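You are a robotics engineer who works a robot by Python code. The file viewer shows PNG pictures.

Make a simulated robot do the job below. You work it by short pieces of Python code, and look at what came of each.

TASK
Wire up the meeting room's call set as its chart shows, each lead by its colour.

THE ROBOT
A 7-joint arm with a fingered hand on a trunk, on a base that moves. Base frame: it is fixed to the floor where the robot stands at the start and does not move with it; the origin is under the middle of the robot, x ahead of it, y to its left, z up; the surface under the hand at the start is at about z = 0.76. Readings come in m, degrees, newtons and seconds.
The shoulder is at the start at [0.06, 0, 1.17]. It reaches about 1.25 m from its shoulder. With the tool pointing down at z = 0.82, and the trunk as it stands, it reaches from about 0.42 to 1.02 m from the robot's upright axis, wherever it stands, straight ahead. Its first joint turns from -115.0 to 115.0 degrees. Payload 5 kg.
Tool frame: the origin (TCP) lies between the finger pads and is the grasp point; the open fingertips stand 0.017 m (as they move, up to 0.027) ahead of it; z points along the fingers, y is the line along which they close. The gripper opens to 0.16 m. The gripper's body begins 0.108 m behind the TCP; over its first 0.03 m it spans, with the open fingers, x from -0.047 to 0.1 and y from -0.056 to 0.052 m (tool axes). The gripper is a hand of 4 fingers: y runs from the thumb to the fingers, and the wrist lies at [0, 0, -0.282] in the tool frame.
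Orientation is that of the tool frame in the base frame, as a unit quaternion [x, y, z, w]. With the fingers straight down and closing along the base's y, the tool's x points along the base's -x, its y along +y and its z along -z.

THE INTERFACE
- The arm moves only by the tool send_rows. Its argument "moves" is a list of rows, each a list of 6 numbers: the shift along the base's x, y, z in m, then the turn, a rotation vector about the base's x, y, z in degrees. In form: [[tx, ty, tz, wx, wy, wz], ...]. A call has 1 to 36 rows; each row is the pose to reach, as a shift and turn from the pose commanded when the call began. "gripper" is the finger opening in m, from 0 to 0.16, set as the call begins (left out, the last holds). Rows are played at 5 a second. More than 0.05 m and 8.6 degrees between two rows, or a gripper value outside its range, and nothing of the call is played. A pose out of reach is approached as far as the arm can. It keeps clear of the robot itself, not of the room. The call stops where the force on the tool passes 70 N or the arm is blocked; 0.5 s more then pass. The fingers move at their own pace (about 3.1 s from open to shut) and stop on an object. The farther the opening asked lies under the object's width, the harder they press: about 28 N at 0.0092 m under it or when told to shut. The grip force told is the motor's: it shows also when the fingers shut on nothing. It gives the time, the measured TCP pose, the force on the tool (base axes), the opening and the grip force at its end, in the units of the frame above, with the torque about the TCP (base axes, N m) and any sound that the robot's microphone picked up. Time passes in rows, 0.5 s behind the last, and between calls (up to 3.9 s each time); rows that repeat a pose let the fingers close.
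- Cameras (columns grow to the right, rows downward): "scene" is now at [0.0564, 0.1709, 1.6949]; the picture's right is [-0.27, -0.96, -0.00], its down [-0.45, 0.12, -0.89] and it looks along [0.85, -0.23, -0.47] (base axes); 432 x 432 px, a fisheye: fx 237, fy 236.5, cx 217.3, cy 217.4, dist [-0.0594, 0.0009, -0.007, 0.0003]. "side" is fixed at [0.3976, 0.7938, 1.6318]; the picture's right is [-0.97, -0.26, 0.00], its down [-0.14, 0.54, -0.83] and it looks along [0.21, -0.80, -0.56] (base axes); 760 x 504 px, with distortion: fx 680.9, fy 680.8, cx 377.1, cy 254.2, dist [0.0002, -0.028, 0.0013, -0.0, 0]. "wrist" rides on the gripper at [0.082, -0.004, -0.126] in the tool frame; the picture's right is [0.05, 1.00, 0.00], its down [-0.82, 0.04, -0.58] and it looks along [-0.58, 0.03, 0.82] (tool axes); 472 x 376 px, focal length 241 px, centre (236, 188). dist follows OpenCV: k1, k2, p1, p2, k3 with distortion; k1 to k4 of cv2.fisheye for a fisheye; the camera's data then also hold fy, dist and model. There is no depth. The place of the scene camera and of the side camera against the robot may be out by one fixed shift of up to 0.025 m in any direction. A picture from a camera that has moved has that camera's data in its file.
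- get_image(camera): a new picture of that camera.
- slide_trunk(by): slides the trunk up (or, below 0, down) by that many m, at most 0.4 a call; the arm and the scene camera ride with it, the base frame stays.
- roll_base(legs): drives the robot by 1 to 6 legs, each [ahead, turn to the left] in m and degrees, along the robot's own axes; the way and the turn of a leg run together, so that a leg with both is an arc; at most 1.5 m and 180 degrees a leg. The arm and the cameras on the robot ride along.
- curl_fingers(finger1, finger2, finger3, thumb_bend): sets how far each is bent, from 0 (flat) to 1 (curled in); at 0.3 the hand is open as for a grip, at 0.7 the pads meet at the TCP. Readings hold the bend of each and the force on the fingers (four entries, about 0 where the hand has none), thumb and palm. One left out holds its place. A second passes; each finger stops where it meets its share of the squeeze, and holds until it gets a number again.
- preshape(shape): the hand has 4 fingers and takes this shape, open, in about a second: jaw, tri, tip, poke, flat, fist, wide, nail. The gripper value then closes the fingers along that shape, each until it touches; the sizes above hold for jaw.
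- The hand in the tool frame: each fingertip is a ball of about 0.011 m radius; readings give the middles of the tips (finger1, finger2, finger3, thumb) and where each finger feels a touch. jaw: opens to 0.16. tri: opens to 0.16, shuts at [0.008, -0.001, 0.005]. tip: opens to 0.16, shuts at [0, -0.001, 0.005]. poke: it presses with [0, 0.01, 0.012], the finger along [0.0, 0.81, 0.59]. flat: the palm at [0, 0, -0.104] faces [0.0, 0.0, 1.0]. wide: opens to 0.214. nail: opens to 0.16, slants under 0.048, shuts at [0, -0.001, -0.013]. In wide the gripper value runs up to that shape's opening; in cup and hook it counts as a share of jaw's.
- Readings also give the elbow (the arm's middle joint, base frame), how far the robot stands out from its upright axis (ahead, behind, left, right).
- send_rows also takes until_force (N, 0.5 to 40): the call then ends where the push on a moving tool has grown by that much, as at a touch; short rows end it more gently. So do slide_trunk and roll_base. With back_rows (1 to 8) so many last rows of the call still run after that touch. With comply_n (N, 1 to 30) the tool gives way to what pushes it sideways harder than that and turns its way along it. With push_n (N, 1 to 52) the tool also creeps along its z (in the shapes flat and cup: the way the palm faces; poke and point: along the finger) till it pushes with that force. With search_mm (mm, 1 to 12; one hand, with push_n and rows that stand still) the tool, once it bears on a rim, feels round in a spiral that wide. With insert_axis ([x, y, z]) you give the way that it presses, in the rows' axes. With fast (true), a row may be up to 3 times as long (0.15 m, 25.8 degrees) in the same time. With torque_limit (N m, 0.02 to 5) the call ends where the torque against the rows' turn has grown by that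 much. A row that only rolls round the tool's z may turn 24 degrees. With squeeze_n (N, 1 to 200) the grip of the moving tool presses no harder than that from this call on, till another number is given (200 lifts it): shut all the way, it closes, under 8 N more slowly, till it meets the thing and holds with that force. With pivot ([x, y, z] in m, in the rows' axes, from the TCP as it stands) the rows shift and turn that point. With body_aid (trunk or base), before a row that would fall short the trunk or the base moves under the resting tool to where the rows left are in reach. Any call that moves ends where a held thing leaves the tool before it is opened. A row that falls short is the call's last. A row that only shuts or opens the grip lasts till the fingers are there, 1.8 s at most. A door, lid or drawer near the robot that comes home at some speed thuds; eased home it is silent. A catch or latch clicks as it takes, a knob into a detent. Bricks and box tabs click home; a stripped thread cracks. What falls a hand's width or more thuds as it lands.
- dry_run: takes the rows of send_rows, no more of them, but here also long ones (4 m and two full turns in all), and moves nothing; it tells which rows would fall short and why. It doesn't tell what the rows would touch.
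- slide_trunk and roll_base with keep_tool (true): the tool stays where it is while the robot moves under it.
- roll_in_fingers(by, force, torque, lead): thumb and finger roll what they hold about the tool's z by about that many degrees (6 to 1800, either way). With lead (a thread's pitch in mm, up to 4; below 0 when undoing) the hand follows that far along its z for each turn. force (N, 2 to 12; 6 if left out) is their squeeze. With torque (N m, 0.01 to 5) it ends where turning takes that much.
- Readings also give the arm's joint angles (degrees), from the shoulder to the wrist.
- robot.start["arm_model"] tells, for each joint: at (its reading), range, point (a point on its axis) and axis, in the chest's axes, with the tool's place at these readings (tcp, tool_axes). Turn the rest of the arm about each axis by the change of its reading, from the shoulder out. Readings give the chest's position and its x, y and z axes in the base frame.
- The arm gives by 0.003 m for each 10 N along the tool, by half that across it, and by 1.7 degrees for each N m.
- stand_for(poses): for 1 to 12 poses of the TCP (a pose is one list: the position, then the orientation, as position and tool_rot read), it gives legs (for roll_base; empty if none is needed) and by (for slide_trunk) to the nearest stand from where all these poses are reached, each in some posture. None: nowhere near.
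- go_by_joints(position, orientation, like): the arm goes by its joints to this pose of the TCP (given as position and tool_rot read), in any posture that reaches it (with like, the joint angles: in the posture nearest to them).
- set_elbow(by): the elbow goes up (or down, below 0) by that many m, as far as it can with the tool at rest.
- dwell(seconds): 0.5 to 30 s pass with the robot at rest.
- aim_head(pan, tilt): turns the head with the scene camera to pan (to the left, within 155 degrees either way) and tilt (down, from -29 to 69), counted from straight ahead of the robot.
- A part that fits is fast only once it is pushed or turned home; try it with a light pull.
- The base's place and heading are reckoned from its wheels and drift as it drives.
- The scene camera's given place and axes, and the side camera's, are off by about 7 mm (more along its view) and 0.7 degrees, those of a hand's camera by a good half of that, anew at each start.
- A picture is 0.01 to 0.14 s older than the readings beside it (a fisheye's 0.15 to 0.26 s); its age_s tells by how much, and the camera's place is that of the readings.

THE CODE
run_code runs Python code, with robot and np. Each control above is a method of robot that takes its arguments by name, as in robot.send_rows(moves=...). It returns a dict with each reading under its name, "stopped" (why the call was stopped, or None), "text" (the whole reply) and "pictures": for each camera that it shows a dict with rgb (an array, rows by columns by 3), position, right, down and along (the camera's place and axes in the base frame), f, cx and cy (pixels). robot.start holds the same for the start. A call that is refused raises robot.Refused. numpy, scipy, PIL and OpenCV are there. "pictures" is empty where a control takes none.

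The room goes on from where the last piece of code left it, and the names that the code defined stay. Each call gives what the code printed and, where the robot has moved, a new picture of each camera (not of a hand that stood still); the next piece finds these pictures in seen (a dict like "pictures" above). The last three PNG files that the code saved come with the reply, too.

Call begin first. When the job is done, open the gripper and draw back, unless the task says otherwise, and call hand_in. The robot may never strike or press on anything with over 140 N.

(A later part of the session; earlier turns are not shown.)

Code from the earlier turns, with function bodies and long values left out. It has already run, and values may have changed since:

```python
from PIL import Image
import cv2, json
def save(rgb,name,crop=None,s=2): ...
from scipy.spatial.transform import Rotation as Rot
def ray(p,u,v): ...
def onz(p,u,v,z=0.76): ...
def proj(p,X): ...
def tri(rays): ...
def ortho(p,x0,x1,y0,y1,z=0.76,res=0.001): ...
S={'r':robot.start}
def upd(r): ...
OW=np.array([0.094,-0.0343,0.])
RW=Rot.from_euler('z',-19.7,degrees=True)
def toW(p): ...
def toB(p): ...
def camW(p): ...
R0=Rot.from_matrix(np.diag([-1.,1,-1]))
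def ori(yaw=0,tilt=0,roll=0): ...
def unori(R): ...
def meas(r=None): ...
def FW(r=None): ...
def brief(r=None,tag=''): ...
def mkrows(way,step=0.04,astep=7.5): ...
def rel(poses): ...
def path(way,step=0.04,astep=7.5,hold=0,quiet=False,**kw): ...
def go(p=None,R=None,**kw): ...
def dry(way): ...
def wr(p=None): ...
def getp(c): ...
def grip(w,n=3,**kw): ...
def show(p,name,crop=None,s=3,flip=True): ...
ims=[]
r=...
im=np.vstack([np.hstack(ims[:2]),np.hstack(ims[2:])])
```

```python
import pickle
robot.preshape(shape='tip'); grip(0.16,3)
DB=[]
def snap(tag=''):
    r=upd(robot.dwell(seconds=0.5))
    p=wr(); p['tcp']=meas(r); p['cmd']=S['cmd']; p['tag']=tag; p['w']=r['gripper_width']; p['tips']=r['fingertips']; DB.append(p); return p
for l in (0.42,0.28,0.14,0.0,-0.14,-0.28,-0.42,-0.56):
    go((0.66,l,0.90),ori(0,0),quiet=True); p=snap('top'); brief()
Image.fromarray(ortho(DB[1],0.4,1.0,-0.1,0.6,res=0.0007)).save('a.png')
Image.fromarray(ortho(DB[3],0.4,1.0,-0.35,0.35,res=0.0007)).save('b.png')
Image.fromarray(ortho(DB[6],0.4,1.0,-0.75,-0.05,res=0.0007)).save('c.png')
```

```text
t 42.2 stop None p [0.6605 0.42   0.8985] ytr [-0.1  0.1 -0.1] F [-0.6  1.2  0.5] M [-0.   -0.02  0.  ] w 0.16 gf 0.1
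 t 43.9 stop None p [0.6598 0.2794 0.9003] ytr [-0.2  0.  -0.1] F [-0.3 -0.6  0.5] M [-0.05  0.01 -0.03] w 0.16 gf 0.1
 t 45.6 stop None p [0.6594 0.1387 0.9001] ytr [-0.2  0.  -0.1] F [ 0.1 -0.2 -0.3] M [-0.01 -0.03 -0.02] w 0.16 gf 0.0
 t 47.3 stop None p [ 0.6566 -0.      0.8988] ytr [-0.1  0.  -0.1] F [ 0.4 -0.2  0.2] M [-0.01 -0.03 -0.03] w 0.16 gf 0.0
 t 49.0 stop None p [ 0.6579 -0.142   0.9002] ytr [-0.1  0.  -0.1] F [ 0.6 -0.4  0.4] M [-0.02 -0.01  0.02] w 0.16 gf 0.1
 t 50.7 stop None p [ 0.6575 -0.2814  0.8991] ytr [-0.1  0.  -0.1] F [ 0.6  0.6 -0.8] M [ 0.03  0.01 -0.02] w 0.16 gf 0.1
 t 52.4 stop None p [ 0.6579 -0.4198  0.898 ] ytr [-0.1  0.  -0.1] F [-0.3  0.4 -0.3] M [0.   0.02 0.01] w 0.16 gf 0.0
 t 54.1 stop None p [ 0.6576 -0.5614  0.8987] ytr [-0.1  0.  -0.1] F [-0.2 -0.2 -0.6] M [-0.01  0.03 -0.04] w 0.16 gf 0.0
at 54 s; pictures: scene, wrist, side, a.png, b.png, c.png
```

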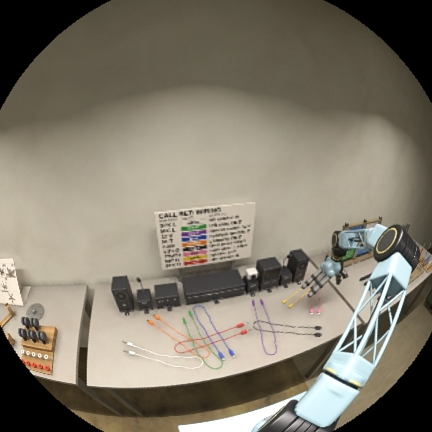

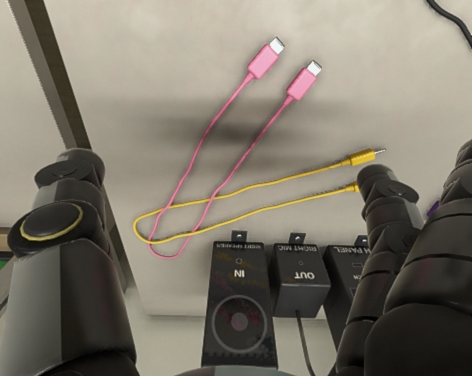

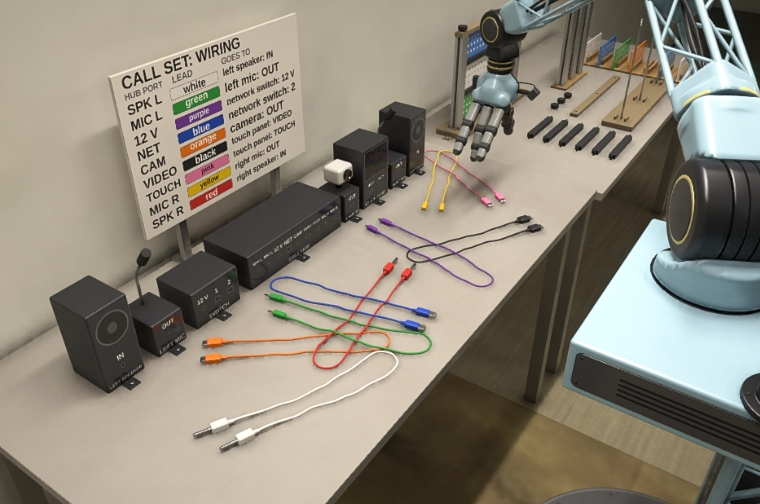

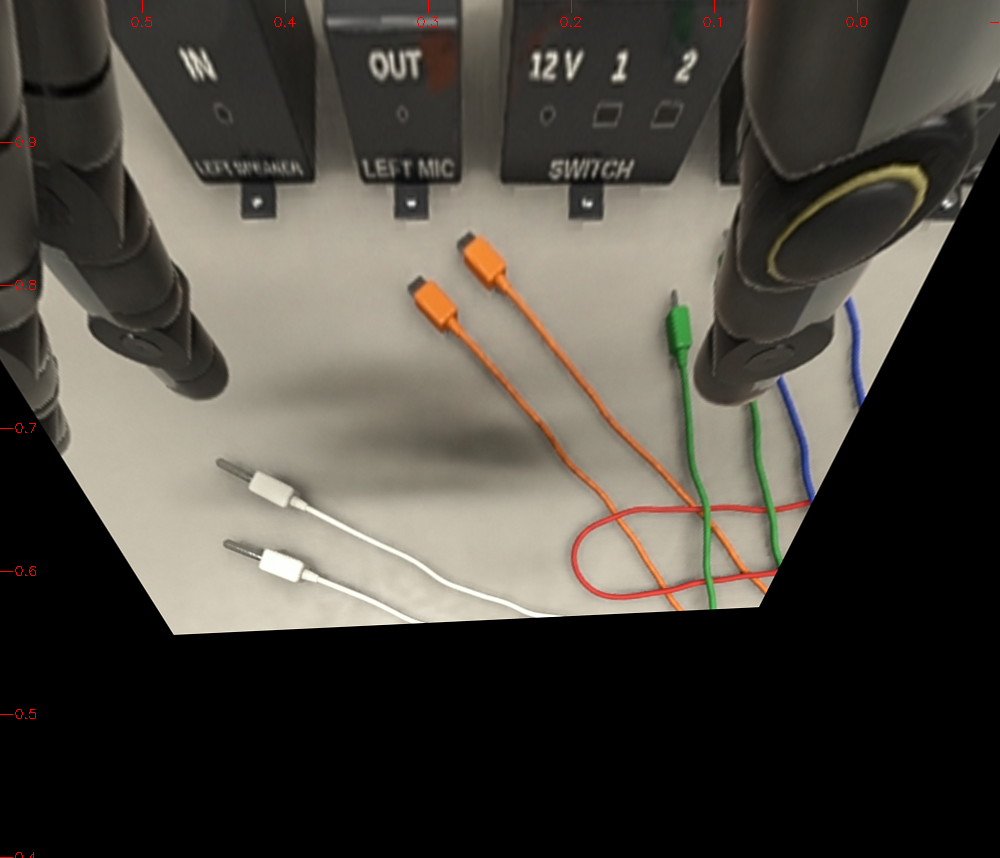

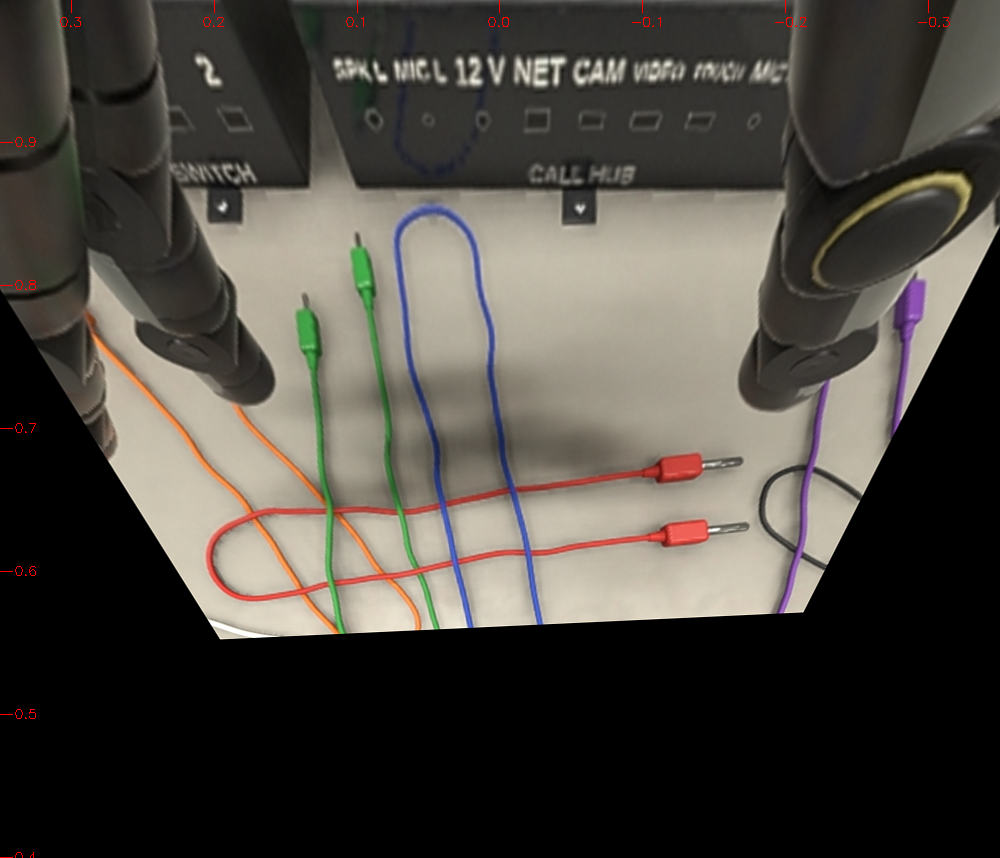

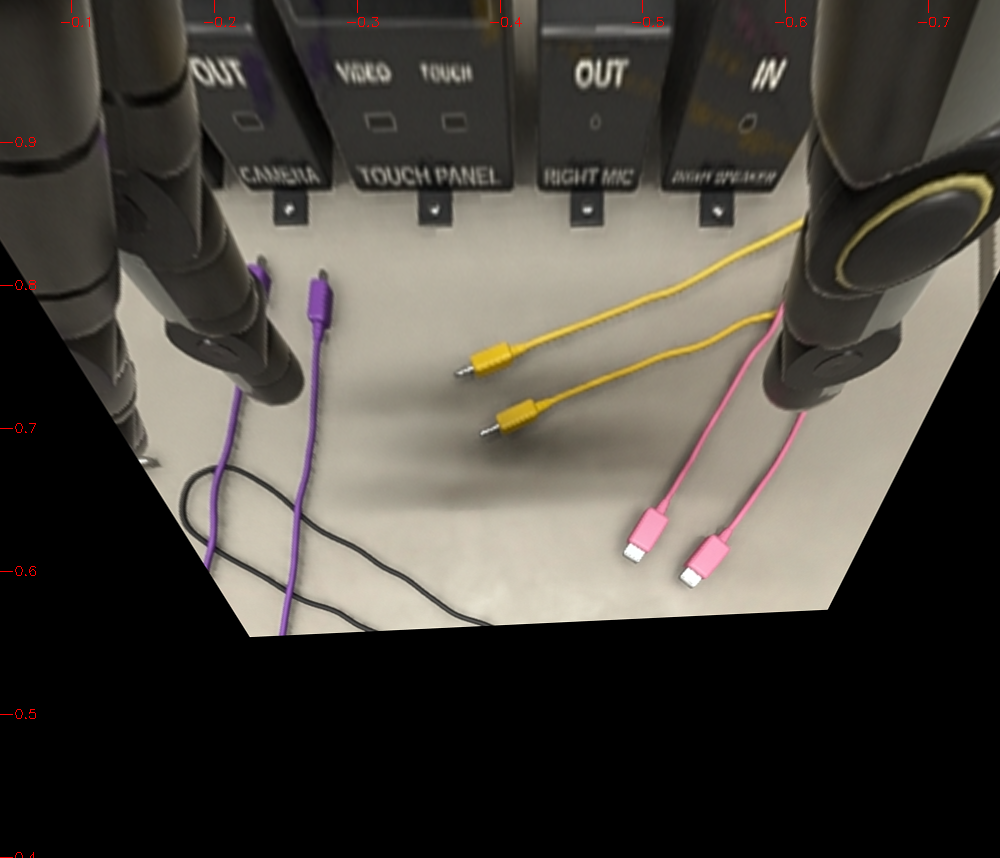

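```python
go((0.76,-0.56,0.85),ori(0,35))
i0=len(DB)
for l in (-0.55,-0.46,-0.36,-0.26,-0.18,-0.11,-0.04,0.03,0.10,0.19,0.31,0.42):
    go((0.80,l,0.82),ori(0,35),quiet=True); p=snap('face'); brief()
def face(p,l0,l1,z0=0.755,z1=0.845,n=0.87,res=0.0002):
    ls=np.arange(l1,l0,-res); zs=np.arange(z1,z0,-res)
    Z,L=np.meshgrid(zs,ls,indexing='ij')
    uv=proj(p,np.c_[np.full(Z.size,n),L.ravel(),Z.ravel()]).astype(np.float32)
    im=np.ascontiguousarray(cv2.remap(p['rgb'],uv[:,0].reshape(Z.shape),uv[:,1].reshape(Z.shape),cv2.INTER_CUBIC))
    im=(255*(im/255.)**0.7).astype(np.uint8)
    for y in np.arange(np.ceil(l0*50)/50,l1,0.02):
        c=int((l1-y)/res); cv2.line(im,(c,0),(c,8),(255,0,0),1); cv2.putText(im,'%.2f'%y,(c-16,22),0,0.4,(255,0,0),1)
    for z in np.arange(np.ceil(z0*100)/100,z1,0.01):
        r=int((z1-z)/res); cv2.line(im,(0,r),(8,r),(255,0,0),1); cv2.putText(im,'%.2f'%z,(10,r+4),0,0.4,(255,0,0),1)
    return im
def fs(i,h=0.07): l=DB[i]['tcp'][0][1]; return face(DB[i],round(l,2)-h,round(l,2)+h-1e-5)
for nm,ix in (('a.png',(11,10,9,8)),('b.png',(7,6,5,4)),('c.png',(3,2,1,0))):
    ims=[fs(i0+i) for i in ix]
    Image.fromarray(np.vstack([np.hstack(ims[:2]),np.hstack(ims[2:])])).save(nm)
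```

```text
t 55.5 stop None p [ 0.7583 -0.5596  0.8487] ytr [-0.2 34.7 -0. ] F [0.  0.2 0.3] M [-0.02 -0.03  0.02] w 0.16 gf 0.0
 t 56.9 stop None p [ 0.7982 -0.5495  0.8189] ytr [-0.1 35.1  0.1] F [-0.2 -0.2  0.8] M [-0.01  0.03  0.  ] w 0.16 gf 0.0
 t 58.5 stop None p [ 0.7966 -0.4609  0.8198] ytr [-0.1 35.1  0.1] F [0.1 0.1 0. ] M [ 0.   -0.01  0.  ] w 0.16 gf 0.1
 t 60.2 stop None p [ 0.7983 -0.3607  0.8194] ytr [-0.1 35.1  0.1] F [-0.6  0.2 -0.6] M [-0.01  0.03 -0.02] w 0.16 gf 0.0
 t 61.8 stop None p [ 0.7977 -0.2637  0.818 ] ytr [-0.2 35.1  0. ] F [ 0.9  1.1 -0.3] M [-0.02  0.   -0.01] w 0.16 gf 0.1
 t 63.2 stop None p [ 0.7977 -0.1819  0.8179] ytr [-0.2 35.1  0. ] F [-0.7 -0.6 -0.4] M [ 0.02 -0.    0.01] w 0.16 gf 0.0
 t 64.6 stop None p [ 0.7982 -0.1099  0.8196] ytr [-0.2 35.1  0. ] F [-0.3  0.3 -0.1] M [-0.02 -0.02  0.02] w 0.16 gf 0.1
 t 65.9 stop None p [ 0.8001 -0.0407  0.8166] ytr [-0.2 35.1  0. ] F [-0.3  0.8 -0.6] M [-0.01  0.04  0.05] w 0.16 gf 0.1
 t 67.2 stop None p [0.7974 0.0279 0.8166] ytr [-0.2 35.1  0. ] F [-0.   0.1  0.3] M [-0.    0.03  0.01] w 0.16 gf 0.2
 t 68.4 stop None p [0.7982 0.1002 0.8169] ytr [-0.2 35.1  0. ] F [ 0.4  0.  -0.6] M [-0.    0.03 -0.02] w 0.16 gf 0.1
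 t 70.0 stop None p [0.7985 0.1905 0.815 ] ytr [-0.1 35.2  0.1] F [-0.1 -0.3 -0.4] M [0.03 0.   0.04] w 0.16 gf 0.0
 t 71.5 stop None p [0.8001 0.3104 0.8165] ytr [ 0.  35.1  0.1] F [ 0.   0.8 -0.2] M [0.04 0.   0.03] w 0.16 gf 0.1
 t 73.0 stop None p [0.7969 0.4213 0.8187] ytr [-0.1 35.1  0.1] F [-0.4 -0.1 -0.1] M [-0.05  0.01  0.03] w 0.16 gf 0.1
at 73 s; pictures: scene, wrist, side, a.png, b.png, c.png
```

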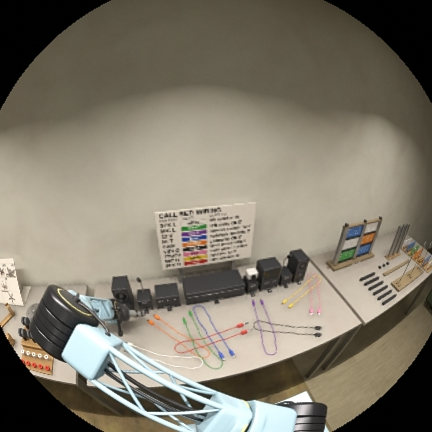

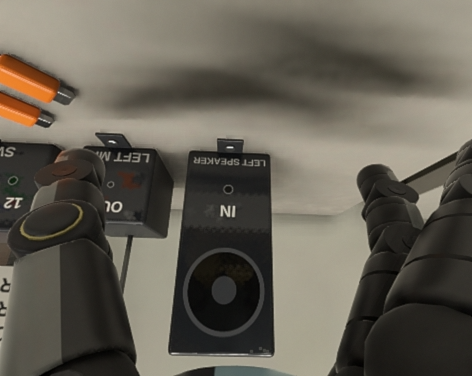

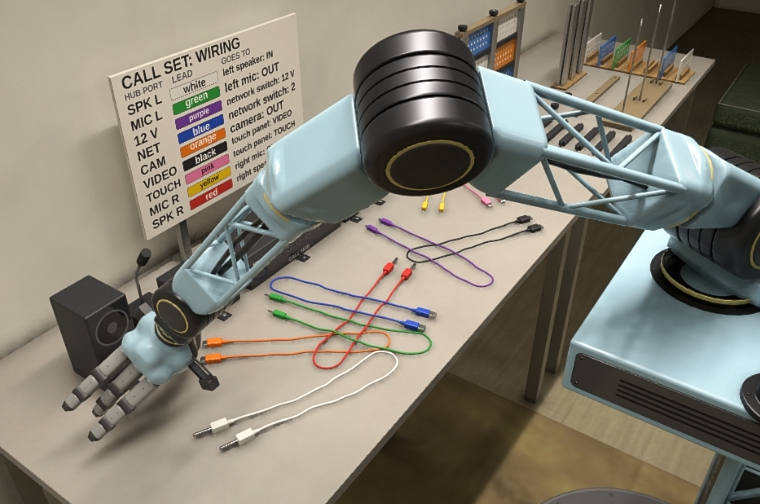

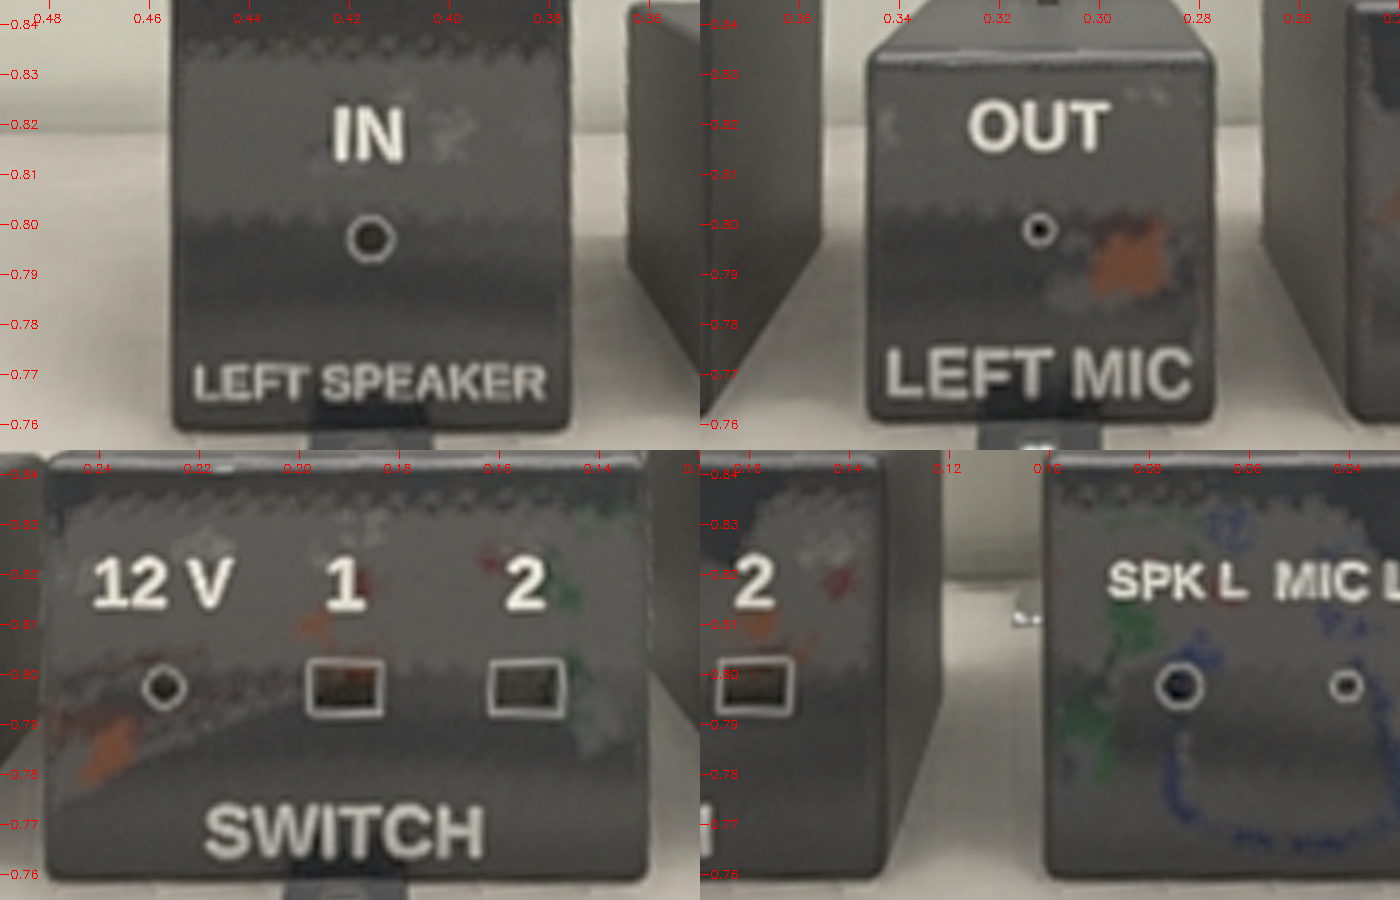

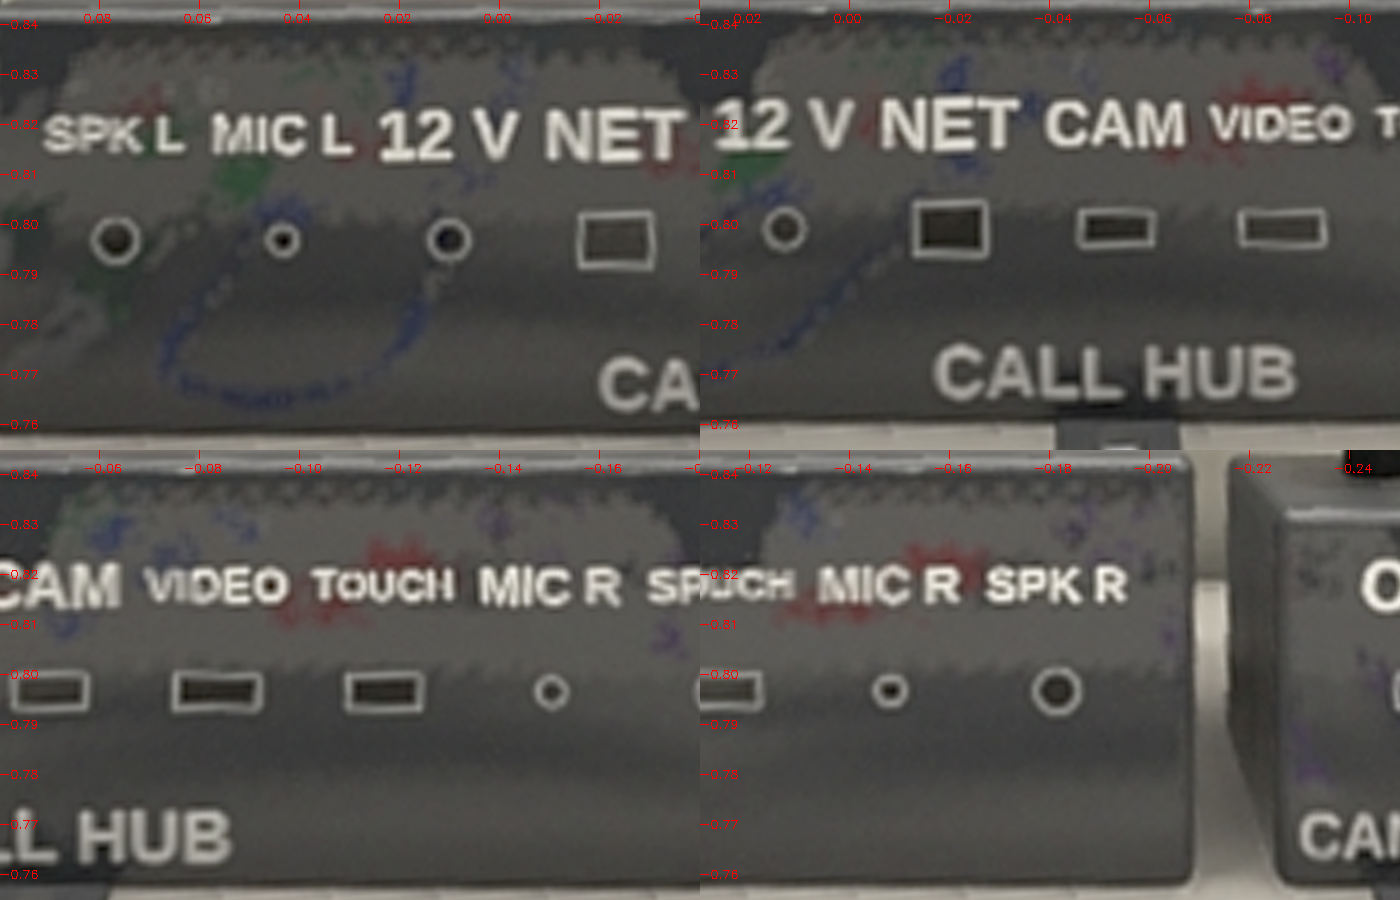

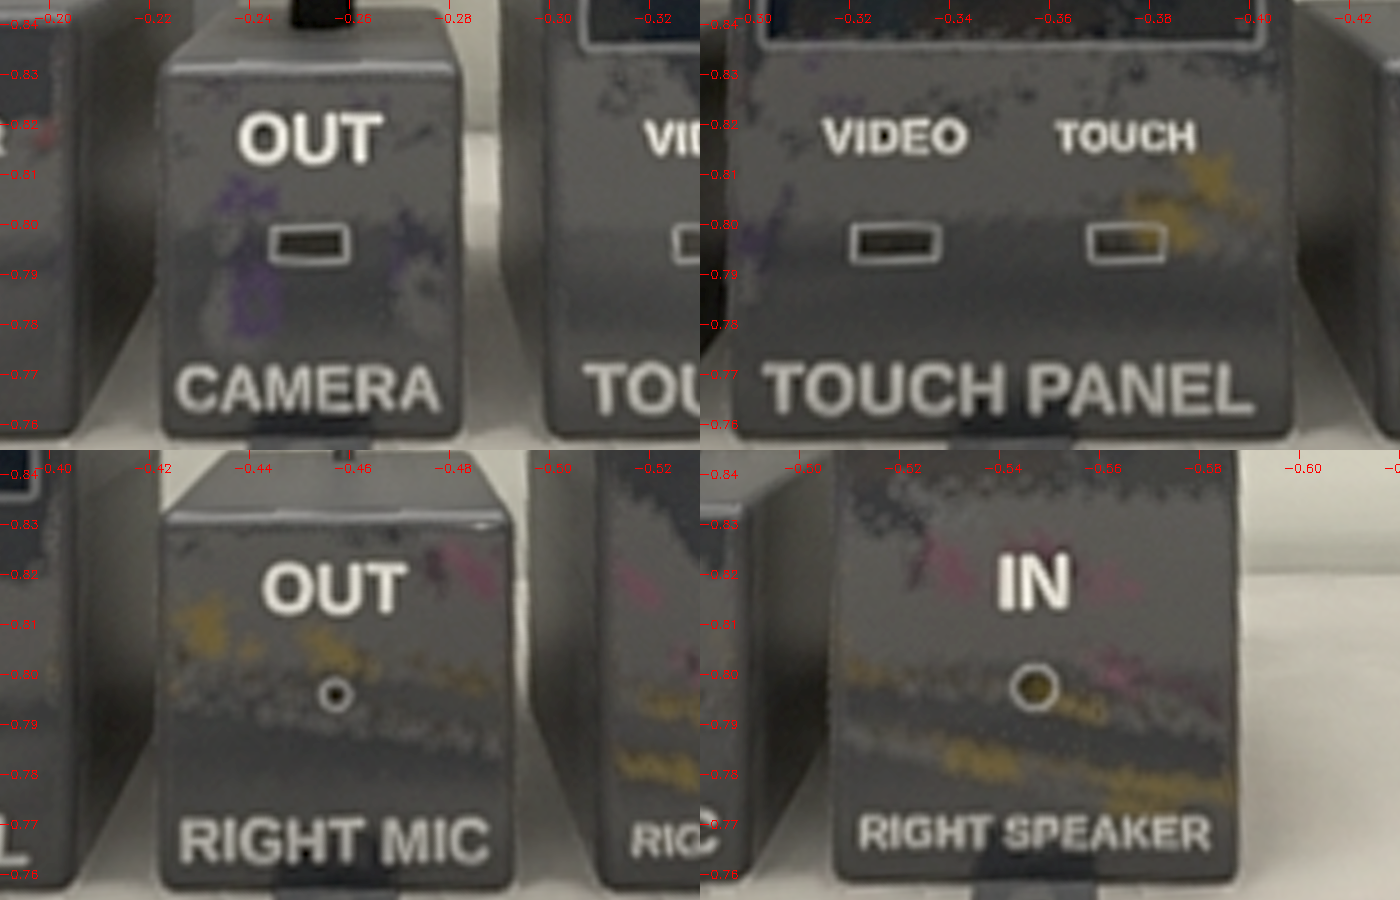

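```python
go((0.66,0.30,0.92),ori(0,25))
ims=[];sd=[]
def both(tag):
    r=S['r']; print(tag,r['gripper_width'],r['bend'],r['fingertips'])
    ims.append(wr()['rgb'][::-1,::-1]); p=getp('side'); u,v=proj(p,meas()[0]+[0,0.03,0.04])[0].astype(int); sd.append(p['rgb'][max(v-90,0):max(v-90,0)+180,u-110:u+110])
for sh in ('jaw','tri','wide'):
    robot.preshape(shape=sh); grip(0.015,18); both(sh)
robot.preshape(shape='tip'); grip(0.06,12)
upd(robot.curl_fingers(finger3=1.0)); upd(robot.dwell(seconds=2)); both('c3')
upd(robot.curl_fingers(finger2=0.66,thumb_bend=0.66)); upd(robot.dwell(seconds=1)); both('c3 pinch')
upd(robot.curl_fingers(finger2=0.55,thumb_bend=0.55)); upd(robot.curl_fingers(finger1=1.0)); upd(robot.dwell(seconds=2)); both('c13')
print(S['r']['text'])
save(np.vstack([np.hstack(ims[:3]),np.hstack(ims[3:])]),'a.png',None,1.1)
save(np.vstack([np.hstack(sd[:3]),np.hstack(sd[3:])]),'b.png',None,2.2)
```

```text
t 74.6 stop None p [0.659  0.2994 0.9181] ytr [ 0.2 25.   0.2] F [-0.3 -0.6 -0.6] M [ 0.02  0.03 -0.02] w 0.16 gf 0.0
jaw 0.0146 [0.67, 0.66, 0.66, 0.67] [[0.0296, 0.0183, 0.006], [0.0001, 0.0186, 0.0064], [-0.0304, 0.0181, 0.0063], [0.0, -0.0201, 0.0036]]
tri 0.0157 [0.67, 0.67, 0.02, 0.66] [[0.0304, 0.0178, 0.0063], [-0.0001, 0.0179, 0.0056], [-0.0298, 0.125, -0.016], [0.0003, -0.0205, 0.0045]]
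wide 0.0157 [0.66, 0.66, 0.66, 0.66] [[0.0307, 0.0178, 0.0065], [0.0002, 0.0182, 0.0073], [-0.0297, 0.0177, 0.0058], [0.0004, -0.0208, 0.0041]]
c3 0.1568 [0.01, 0.55, 0.78, 0.55] [[0.03, 0.125, -0.0157], [-0.0002, 0.0402, 0.0059], [-0.0308, -0.0112, 0.0003], [0.0, -0.0428, 0.0033]]
c3 pinch 0.1352 [0.01, 0.66, 0.92, 0.66] [[0.03, 0.125, -0.0157], [0.0005, 0.0194, 0.007], [-0.0298, -0.0259, -0.0329], [-0.0006, -0.0212, 0.0041]]
c13 0.0272 [0.8, 0.55, 1.0, 0.55] [[0.0299, -0.015, -0.0051], [0.0003, 0.04, 0.007], [-0.0298, -0.0248, -0.0527], [-0.0002, -0.0427, 0.0041]]
time: 114.2
position: [0.8141, 0.0245, 0.9188]
tool_rot: [0.165, 0.962, -0.035, 0.213]
contact_force: [-0.4, 0.8, 0.1]
mean force: [0.16, -0.11, 0.18]
moment: [-0.04, 0.01, 0.03]
gripper_width: 0.0272
grasp_force: 0.0
shape: fingers
bend: [0.8, 0.55, 1.0, 0.55]
finger forces: [0.1, 0.0, 0.1, 0.1, 0.0, 0.0]
fingertips: [[0.0299, -0.015, -0.0051], [0.0003, 0.04, 0.007], [-0.0298, -0.0248, -0.0527], [-0.0002, -0.0427, 0.0041]]
joint angles: [-59.1, 38.2, -33.3, 119.0, 42.1, 8.7, -95.3]
elbow: [0.4312, 0.1407, 1.5401]
trunk travel left (down, up): [-0.525, 0.465]
robot x, y, heading: [0.0938, -0.0342, -19.7]
stands out: [0.685, 0.31, 0.382, 0.35]
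chest position: [0.0964, -0.0346, 1.1688]
chest axes: [[0.9413, -0.3377, -0.0001], [0.3377, 0.9413, -0.0003], [0.0002, 0.0002, 1.0]]
head pan, tilt: [-15.4, 27.7]
at 114 s; pictures: scene, wrist, side, a.png, b.png
```

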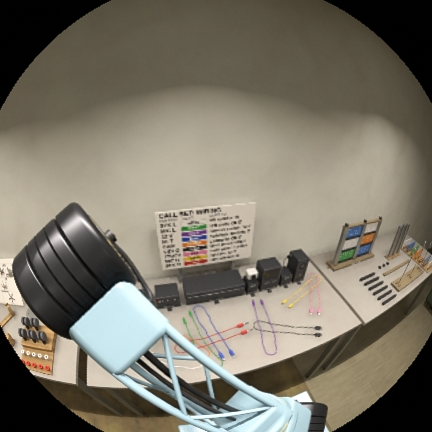

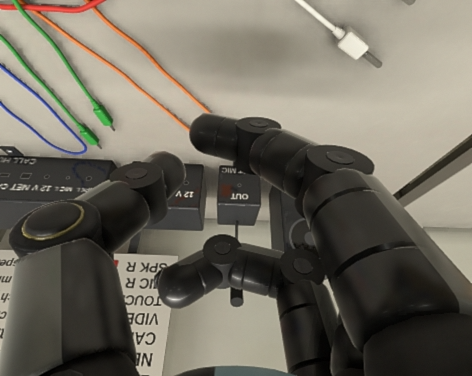

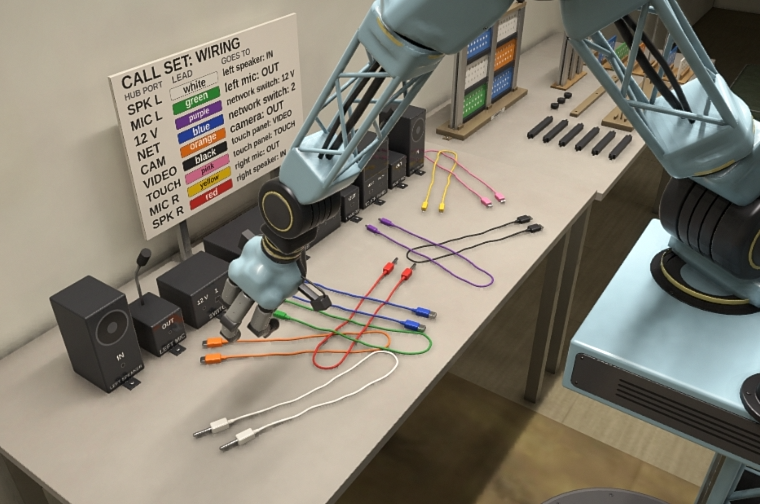

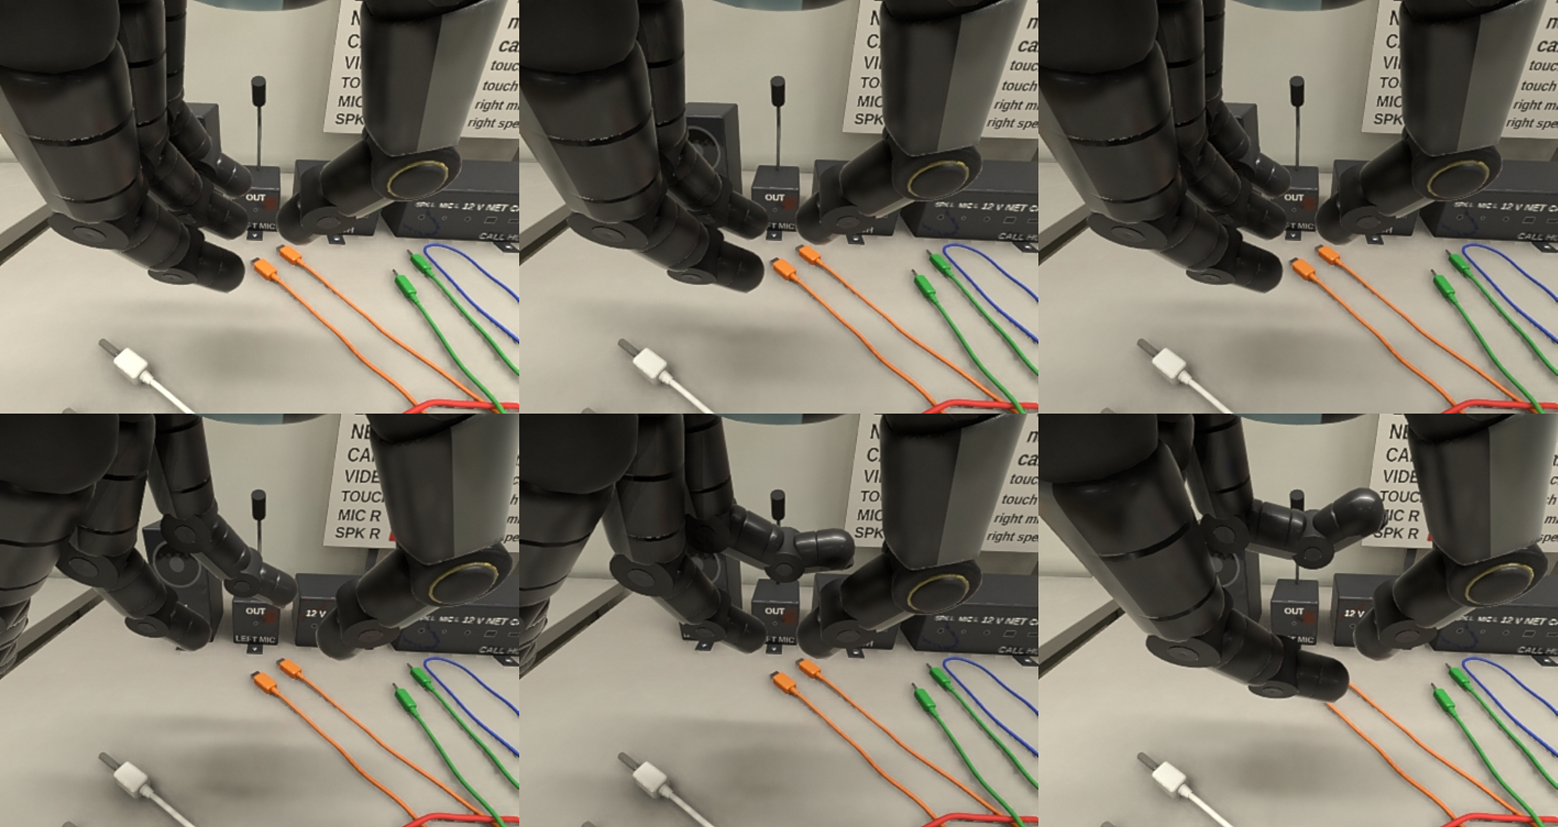

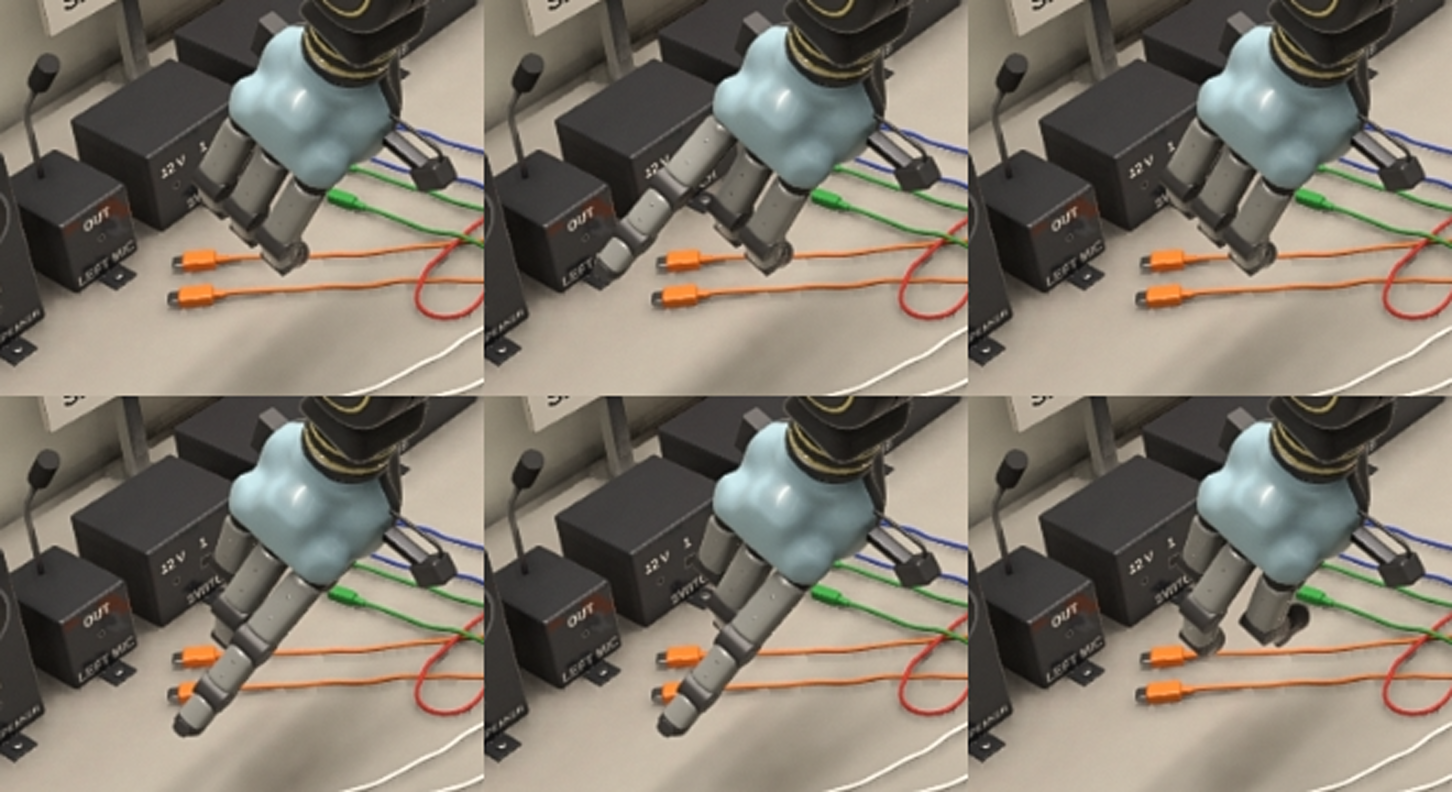

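```python
robot.preshape(shape='tip'); grip(0.16,15)
i1=len(DB)
views=[((0.74,0.12,0.85),(-30,30,0)),((0.70,0.10,0.88),(-45,15,0)),((0.74,0.05,0.86),(-15,10,15)),((0.76,0.0,0.86),(0,0,0)),((0.78,-0.03,0.88),(0,-10,0)),((0.78,-0.05,0.86),(0,30,-20)),((0.78,-0.05,0.87),(0,30,20)),((0.80,-0.05,0.84),(0,50,0)),((0.76,-0.12,0.84),(25,35,0)),((0.72,-0.18,0.86),(45,25,0)),((0.74,-0.14,0.86),(25,5,0)),((0.66,-0.1,0.88),(0,30,0)),((0.80,-0.08,0.82),(0,30,0))]
for p,o in views:
    go(p,ori(*o),quiet=True); snap('cal'); brief()
i2=len(DB)
rng=np.random.default_rng(0)
for k in range(10):
    d=rng.uniform(-0.004,0.004,3)
    go(np.array([0.80,-0.08,0.82])+d,ori(0,30),quiet=True); snap('rep')
    print((DB[-1]['tcp'][0]-S['cmd'][0])*1000, unori(DB[-1]['tcp'][1]).round(2))
```

```text
t 120.5 stop None p [0.7388 0.1215 0.8498] ytr [-30.1  30.1   0.1] F [-0.   0.4  0.1] M [ 0.01 -0.01 -0.01] w 0.1595 gf 0.0
 t 122.0 stop None p [0.6988 0.1011 0.8795] ytr [-45.2  15.    0. ] F [-0.1 -0.9  0. ] M [-0.03  0.04  0.  ] w 0.1595 gf 0.1
 t 123.8 stop None p [0.7397 0.0511 0.859 ] ytr [-15.3   9.9  15. ] F [ 0.3 -0.9  0.5] M [-0.04 -0.    0.  ] w 0.1595 gf 0.0
 t 125.6 stop None p [0.7603 0.0008 0.8591] ytr [-0.2 -0.1  0.1] F [0.2 0.2 0.9] M [0.03 0.02 0.  ] w 0.1595 gf 0.1
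 t 126.9 stop None p [ 0.7797 -0.0297  0.879 ] ytr [-0.1 -9.9  0.1] F [-0.3 -0.5  0.3] M [-0.02  0.    0.01] w 0.1595 gf 0.1
 t 129.2 stop None p [ 0.7796 -0.0513  0.859 ] ytr [ -0.1  30.2 -20. ] F [0.2 0.1 0.2] M [0. 0. 0.] w 0.1595 gf 0.1
 t 131.8 stop None p [ 0.7806 -0.0506  0.867 ] ytr [-0.2 29.9 19.8] F [-0.6 -0.3 -0.7] M [-0.01  0.01 -0.02] w 0.1595 gf 0.1
 t 133.7 stop None p [ 0.7999 -0.051   0.8394] ytr [ 0.1 49.9  0.2] F [-0.7  0.2  0.4] M [-0.02 -0.01 -0.01] w 0.1595 gf 0.0
 t 135.6 stop None p [ 0.7589 -0.1222  0.8394] ytr [25.  35.   0.1] F [-0.3 -0.9 -0.2] M [-0.03  0.01 -0.02] w 0.1595 gf 0.1
 t 137.1 stop None p [ 0.7187 -0.1814  0.8574] ytr [45.  25.1  0.2] F [ 0.1 -0.5  0.8] M [ 0.03 -0.01 -0.01] w 0.1595 gf 0.0
 t 138.9 stop None p [ 0.7386 -0.1409  0.8574] ytr [25.1  5.  -0.4] F [0.7 0.1 0.3] M [ 0.01 -0.01 -0.03] w 0.1595 gf 0.0
 t 140.9 stop None p [ 0.6586 -0.1006  0.8776] ytr [-0.2 29.9 -0. ] F [ 0.6 -0.2 -0.4] M [-0.04  0.05 -0.03] w 0.1595 gf 0.1
 t 142.6 stop None p [ 0.7987 -0.0803  0.8178] ytr [-0.2 30.  -0. ] F [-0.5 -1.  -0.2] M [0.03 0.01 0.01] w 0.1595 gf 0.0
[-1.1867 -1.4901 -1.1278] [-0.23 30.02 -0.02]
[-1.7711  0.4605 -0.002 ] [-0.23 30.02 -0.02]
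[-1.4788 -1.0044 -0.549 ] [-0.23 30.02 -0.02]
[-1.6922 -0.7247  0.1781] [-0.23 30.02 -0.02]
[-1.5171 -0.0433 -0.7372] [-0.23 30.02 -0.02]
[-1.7331  0.8493  0.2683] [-0.23 30.02 -0.02]
[-0.7646  0.0832 -0.4266] [-0.23 30.02 -0.02]
[-2.2414 -0.3824 -1.3775] [-0.23 30.02 -0.02]
[-2.1462  0.1674 -1.4777] [-0.23 30.02 -0.02]
[-0.6252 -0.125   0.0963] [-0.23 30.02 -0.02]
at 154 s; pictures: scene, wrist, side
```

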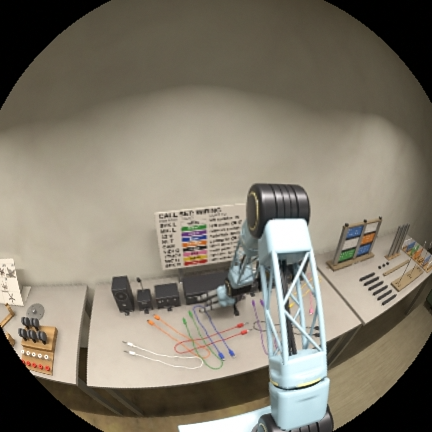

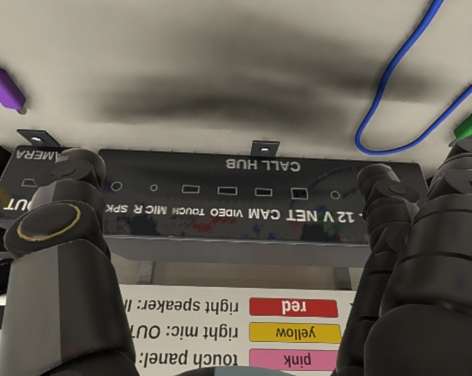

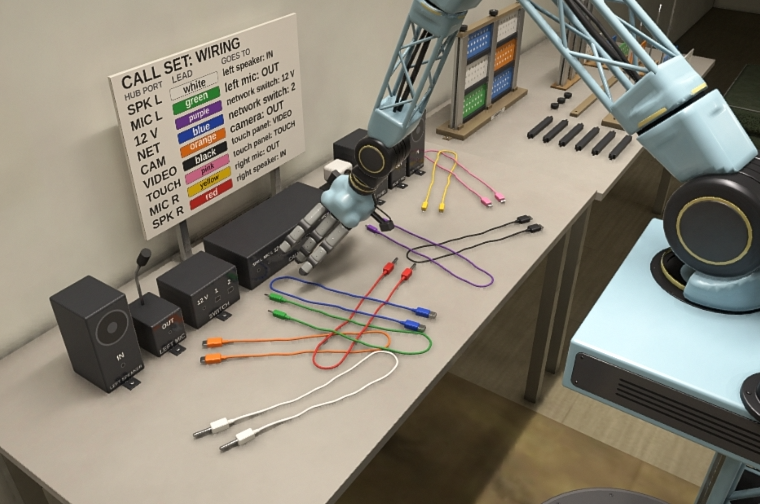

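```python
from scipy.optimize import least_squares
from scipy import ndimage as ndi
def camR(p): return Rot.from_matrix(np.array([p['right'],p['down'],p['along']]).T)
# nominal mount
mt=np.mean([p['tcp'][1].inv().apply(p['position']-p['tcp'][0]) for p in DB],0)
mR=Rot.concatenate([p['tcp'][1].inv()*camR(p) for p in DB]).mean()
print(mt,np.std([p['tcp'][1].inv().apply(p['position']-p['tcp'][0]) for p in DB],0),mR.as_matrix().T)
def mkcam(rgb,pos,R,f=240.9):
    M=R.as_matrix(); return dict(rgb=rgb,position=np.array(pos),right=M[:,0],down=M[:,1],along=M[:,2],f=f,cx=236.,cy=188.)
def white(rgb): return rgb.min(2).astype(np.float32)
def patch(p,c,hw,hh,res=0.0003,img=None):
    ls=c[1]-np.arange(-round(hw/res),round(hw/res)+1)*res; zs=c[2]-np.arange(-round(hh/res),round(hh/res)+1)*res
    Z,L=np.meshgrid(zs,ls,indexing='ij')
    uv=proj(p,np.c_[np.full(Z.size,c[0]),L.ravel(),Z.ravel()]).astype(np.float32)
    if img is None: img=white(p['rgb'])
    ok=(uv[:,0].min()>0)&(uv[:,0].max()<471)&(uv[:,1].min()>0)&(uv[:,1].max()<375)
    im=cv2.remap(img,uv[:,0].reshape(Z.shape),uv[:,1].reshape(Z.shape),cv2.INTER_CUBIC)
    return im,ok
def hp(im): return cv2.GaussianBlur(im,(0,0),1.0)-cv2.GaussianBlur(im,(0,0),5)
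def subpix(m):
    r,c=np.unravel_index(m.argmax(),m.shape)
    if r in(0,m.shape[0]-1) or c in (0,m.shape[1]-1): return r,c,0
    dr=0.5*(m[r-1,c]-m[r+1,c])/(m[r-1,c]-2*m[r,c]+m[r+1,c]); dc=0.5*(m[r,c-1]-m[r,c+1])/(m[r,c-1]-2*m[r,c]+m[r,c+1])
    return r+dr,c+dc,m[r,c]
def match(p,c,T,srch=0.006,res=0.0003):
    k=round(srch/res); hh=(T.shape[0]//2+k)*res; hw=(T.shape[1]//2+k)*res
    im,ok=patch(p,c,hw,hh,res)
    if not ok: return None,0
    m=cv2.matchTemplate(hp(im),T,cv2.TM_CCOEFF_NORMED); r,cc,s=subpix(m)
    return np.array([c[0],c[1]-(cc-k)*res,c[2]-(r-k)*res]),s
PL=dict(LS=.416,LM=.312,SW12=.227,SW1=.191,SW2=.155,H1=.0755,H2=.0425,H3=.011,H4=-.021,H5=-.053,H6=-.084,H7=-.117,H8=-.150,H9=-.182,CAM=-.252,TPV=-.329,TPT=-.376,RM=-.457,RS=-.547)
PSZ=dict(LS=(9,9),LM=(6.5,6.5),SW12=(8,8),SW1=(15,11),SW2=(15,11),H1=(9,9),H2=(6.5,6.5),H3=(8,8),H4=(15,11),H5=(15,7),H6=(17,7),H7=(15,7),H8=(6.5,6.5),H9=(9,9),CAM=(15,7),TPV=(17,7),TPT=(15,7),RM=(6.5,6.5),RS=(9,9))
def synth(k,res=0.0003):
    w,h=np.array(PSZ[k])/2000; hw,hh=w+0.003,h+0.003
    x=np.arange(-round(hw/res),round(hw/res)+1)*res; y=np.arange(-round(hh/res),round(hh/res)+1)*res
    X,Y=np.meshgrid(x,y)
    d=np.hypot(X,Y)-w+0.0002 if w==h else np.maximum(abs(X)-w,abs(Y)-h)+0.0002
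    return hp((100*np.exp(-(d/0.0007)**2)).astype(np.float32))
FE={}
fi=[i for i,p in enumerate(DB) if p['tag']=='face']
def refi(l): return min(fi,key=lambda i:abs(DB[i]['tcp'][0][1]-l))
for k,l in PL.items():
    p=DB[refi(l)]; c,s=match(p,np.array([.87,l,.797]),synth(k)); 
    FE[k]=dict(X=c,T=synth(k),ref=refi(l)); 
    cl=c+[0,0,0.0215]; FE['L'+'_'+k]=dict(X=cl,T=hp(patch(p,cl,0.017,0.010)[0])[6:-6,6:-6],ref=refi(l))
    print(k,c,round(float(s),2),end='; ')
for j,l in enumerate((.416,.312,.191,-.053,-.252,-.352,-.457,-.547)):
    p=DB[refi(l)]
    for sg in(-1,1):
        c=np.array([.87,l+sg*0.014,.770]); FE['N%d_%d'%(j,sg)]=dict(X=c,T=hp(patch(p,c,0.014,0.009)[0])[6:-6,6:-6],ref=refi(l))
def observe(cams,srch=0.008,thr=0.72):
    obs=[]
    for i,p in cams.items():
        for k,f in FE.items():
            v=f['X']-p['position']
            if abs(v[1])>0.22 or v@p['along']<0.05: continue
            c,s=match(p,f['X'],f['T'],srch)
            if s>thr: obs.append((i,k,proj(p,c)[0],s))
    return obs
obs=observe(dict(enumerate(DB))); print(len(obs))
```

```text
[ 0.0821 -0.0043 -0.1252] [0.0008 0.0009 0.0009] [[ 0.0518  0.9987 -0.001 ]
 [-0.8155  0.0417 -0.5772]
 [-0.5764  0.0307  0.8166]]
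LS [0.87   0.4159 0.7973] 0.91; LM [0.87   0.3121 0.7991] 0.74; SW12 [0.87   0.2272 0.7976] 0.91; SW1 [0.87   0.1911 0.7976] 0.86; SW2 [0.87   0.1548 0.7975] 0.85; H1 [0.87   0.0741 0.7978] 0.91; H2 [0.87   0.0436 0.797 ] 0.8; H3 [0.87   0.0102 0.7971] 0.92; H4 [ 0.87   -0.0201  0.7993] 0.83; H5 [ 0.87   -0.0532  0.7995] 0.9; H6 [ 0.87   -0.0834  0.7968] 0.89; H7 [ 0.87   -0.1168  0.7967] 0.92; H8 [ 0.87  -0.148  0.797] 0.81; H9 [ 0.87   -0.1814  0.7969] 0.93; CAM [ 0.87   -0.2519  0.7962] 0.91; TPV [ 0.87   -0.329   0.7965] 0.91; TPT [ 0.87   -0.3753  0.7965] 0.91; RM [ 0.87   -0.4571  0.7961] 0.78; RS [ 0.87   -0.5469  0.7976] 0.92; 584
at 154 s; pictures: none, as the robot has not moved
```

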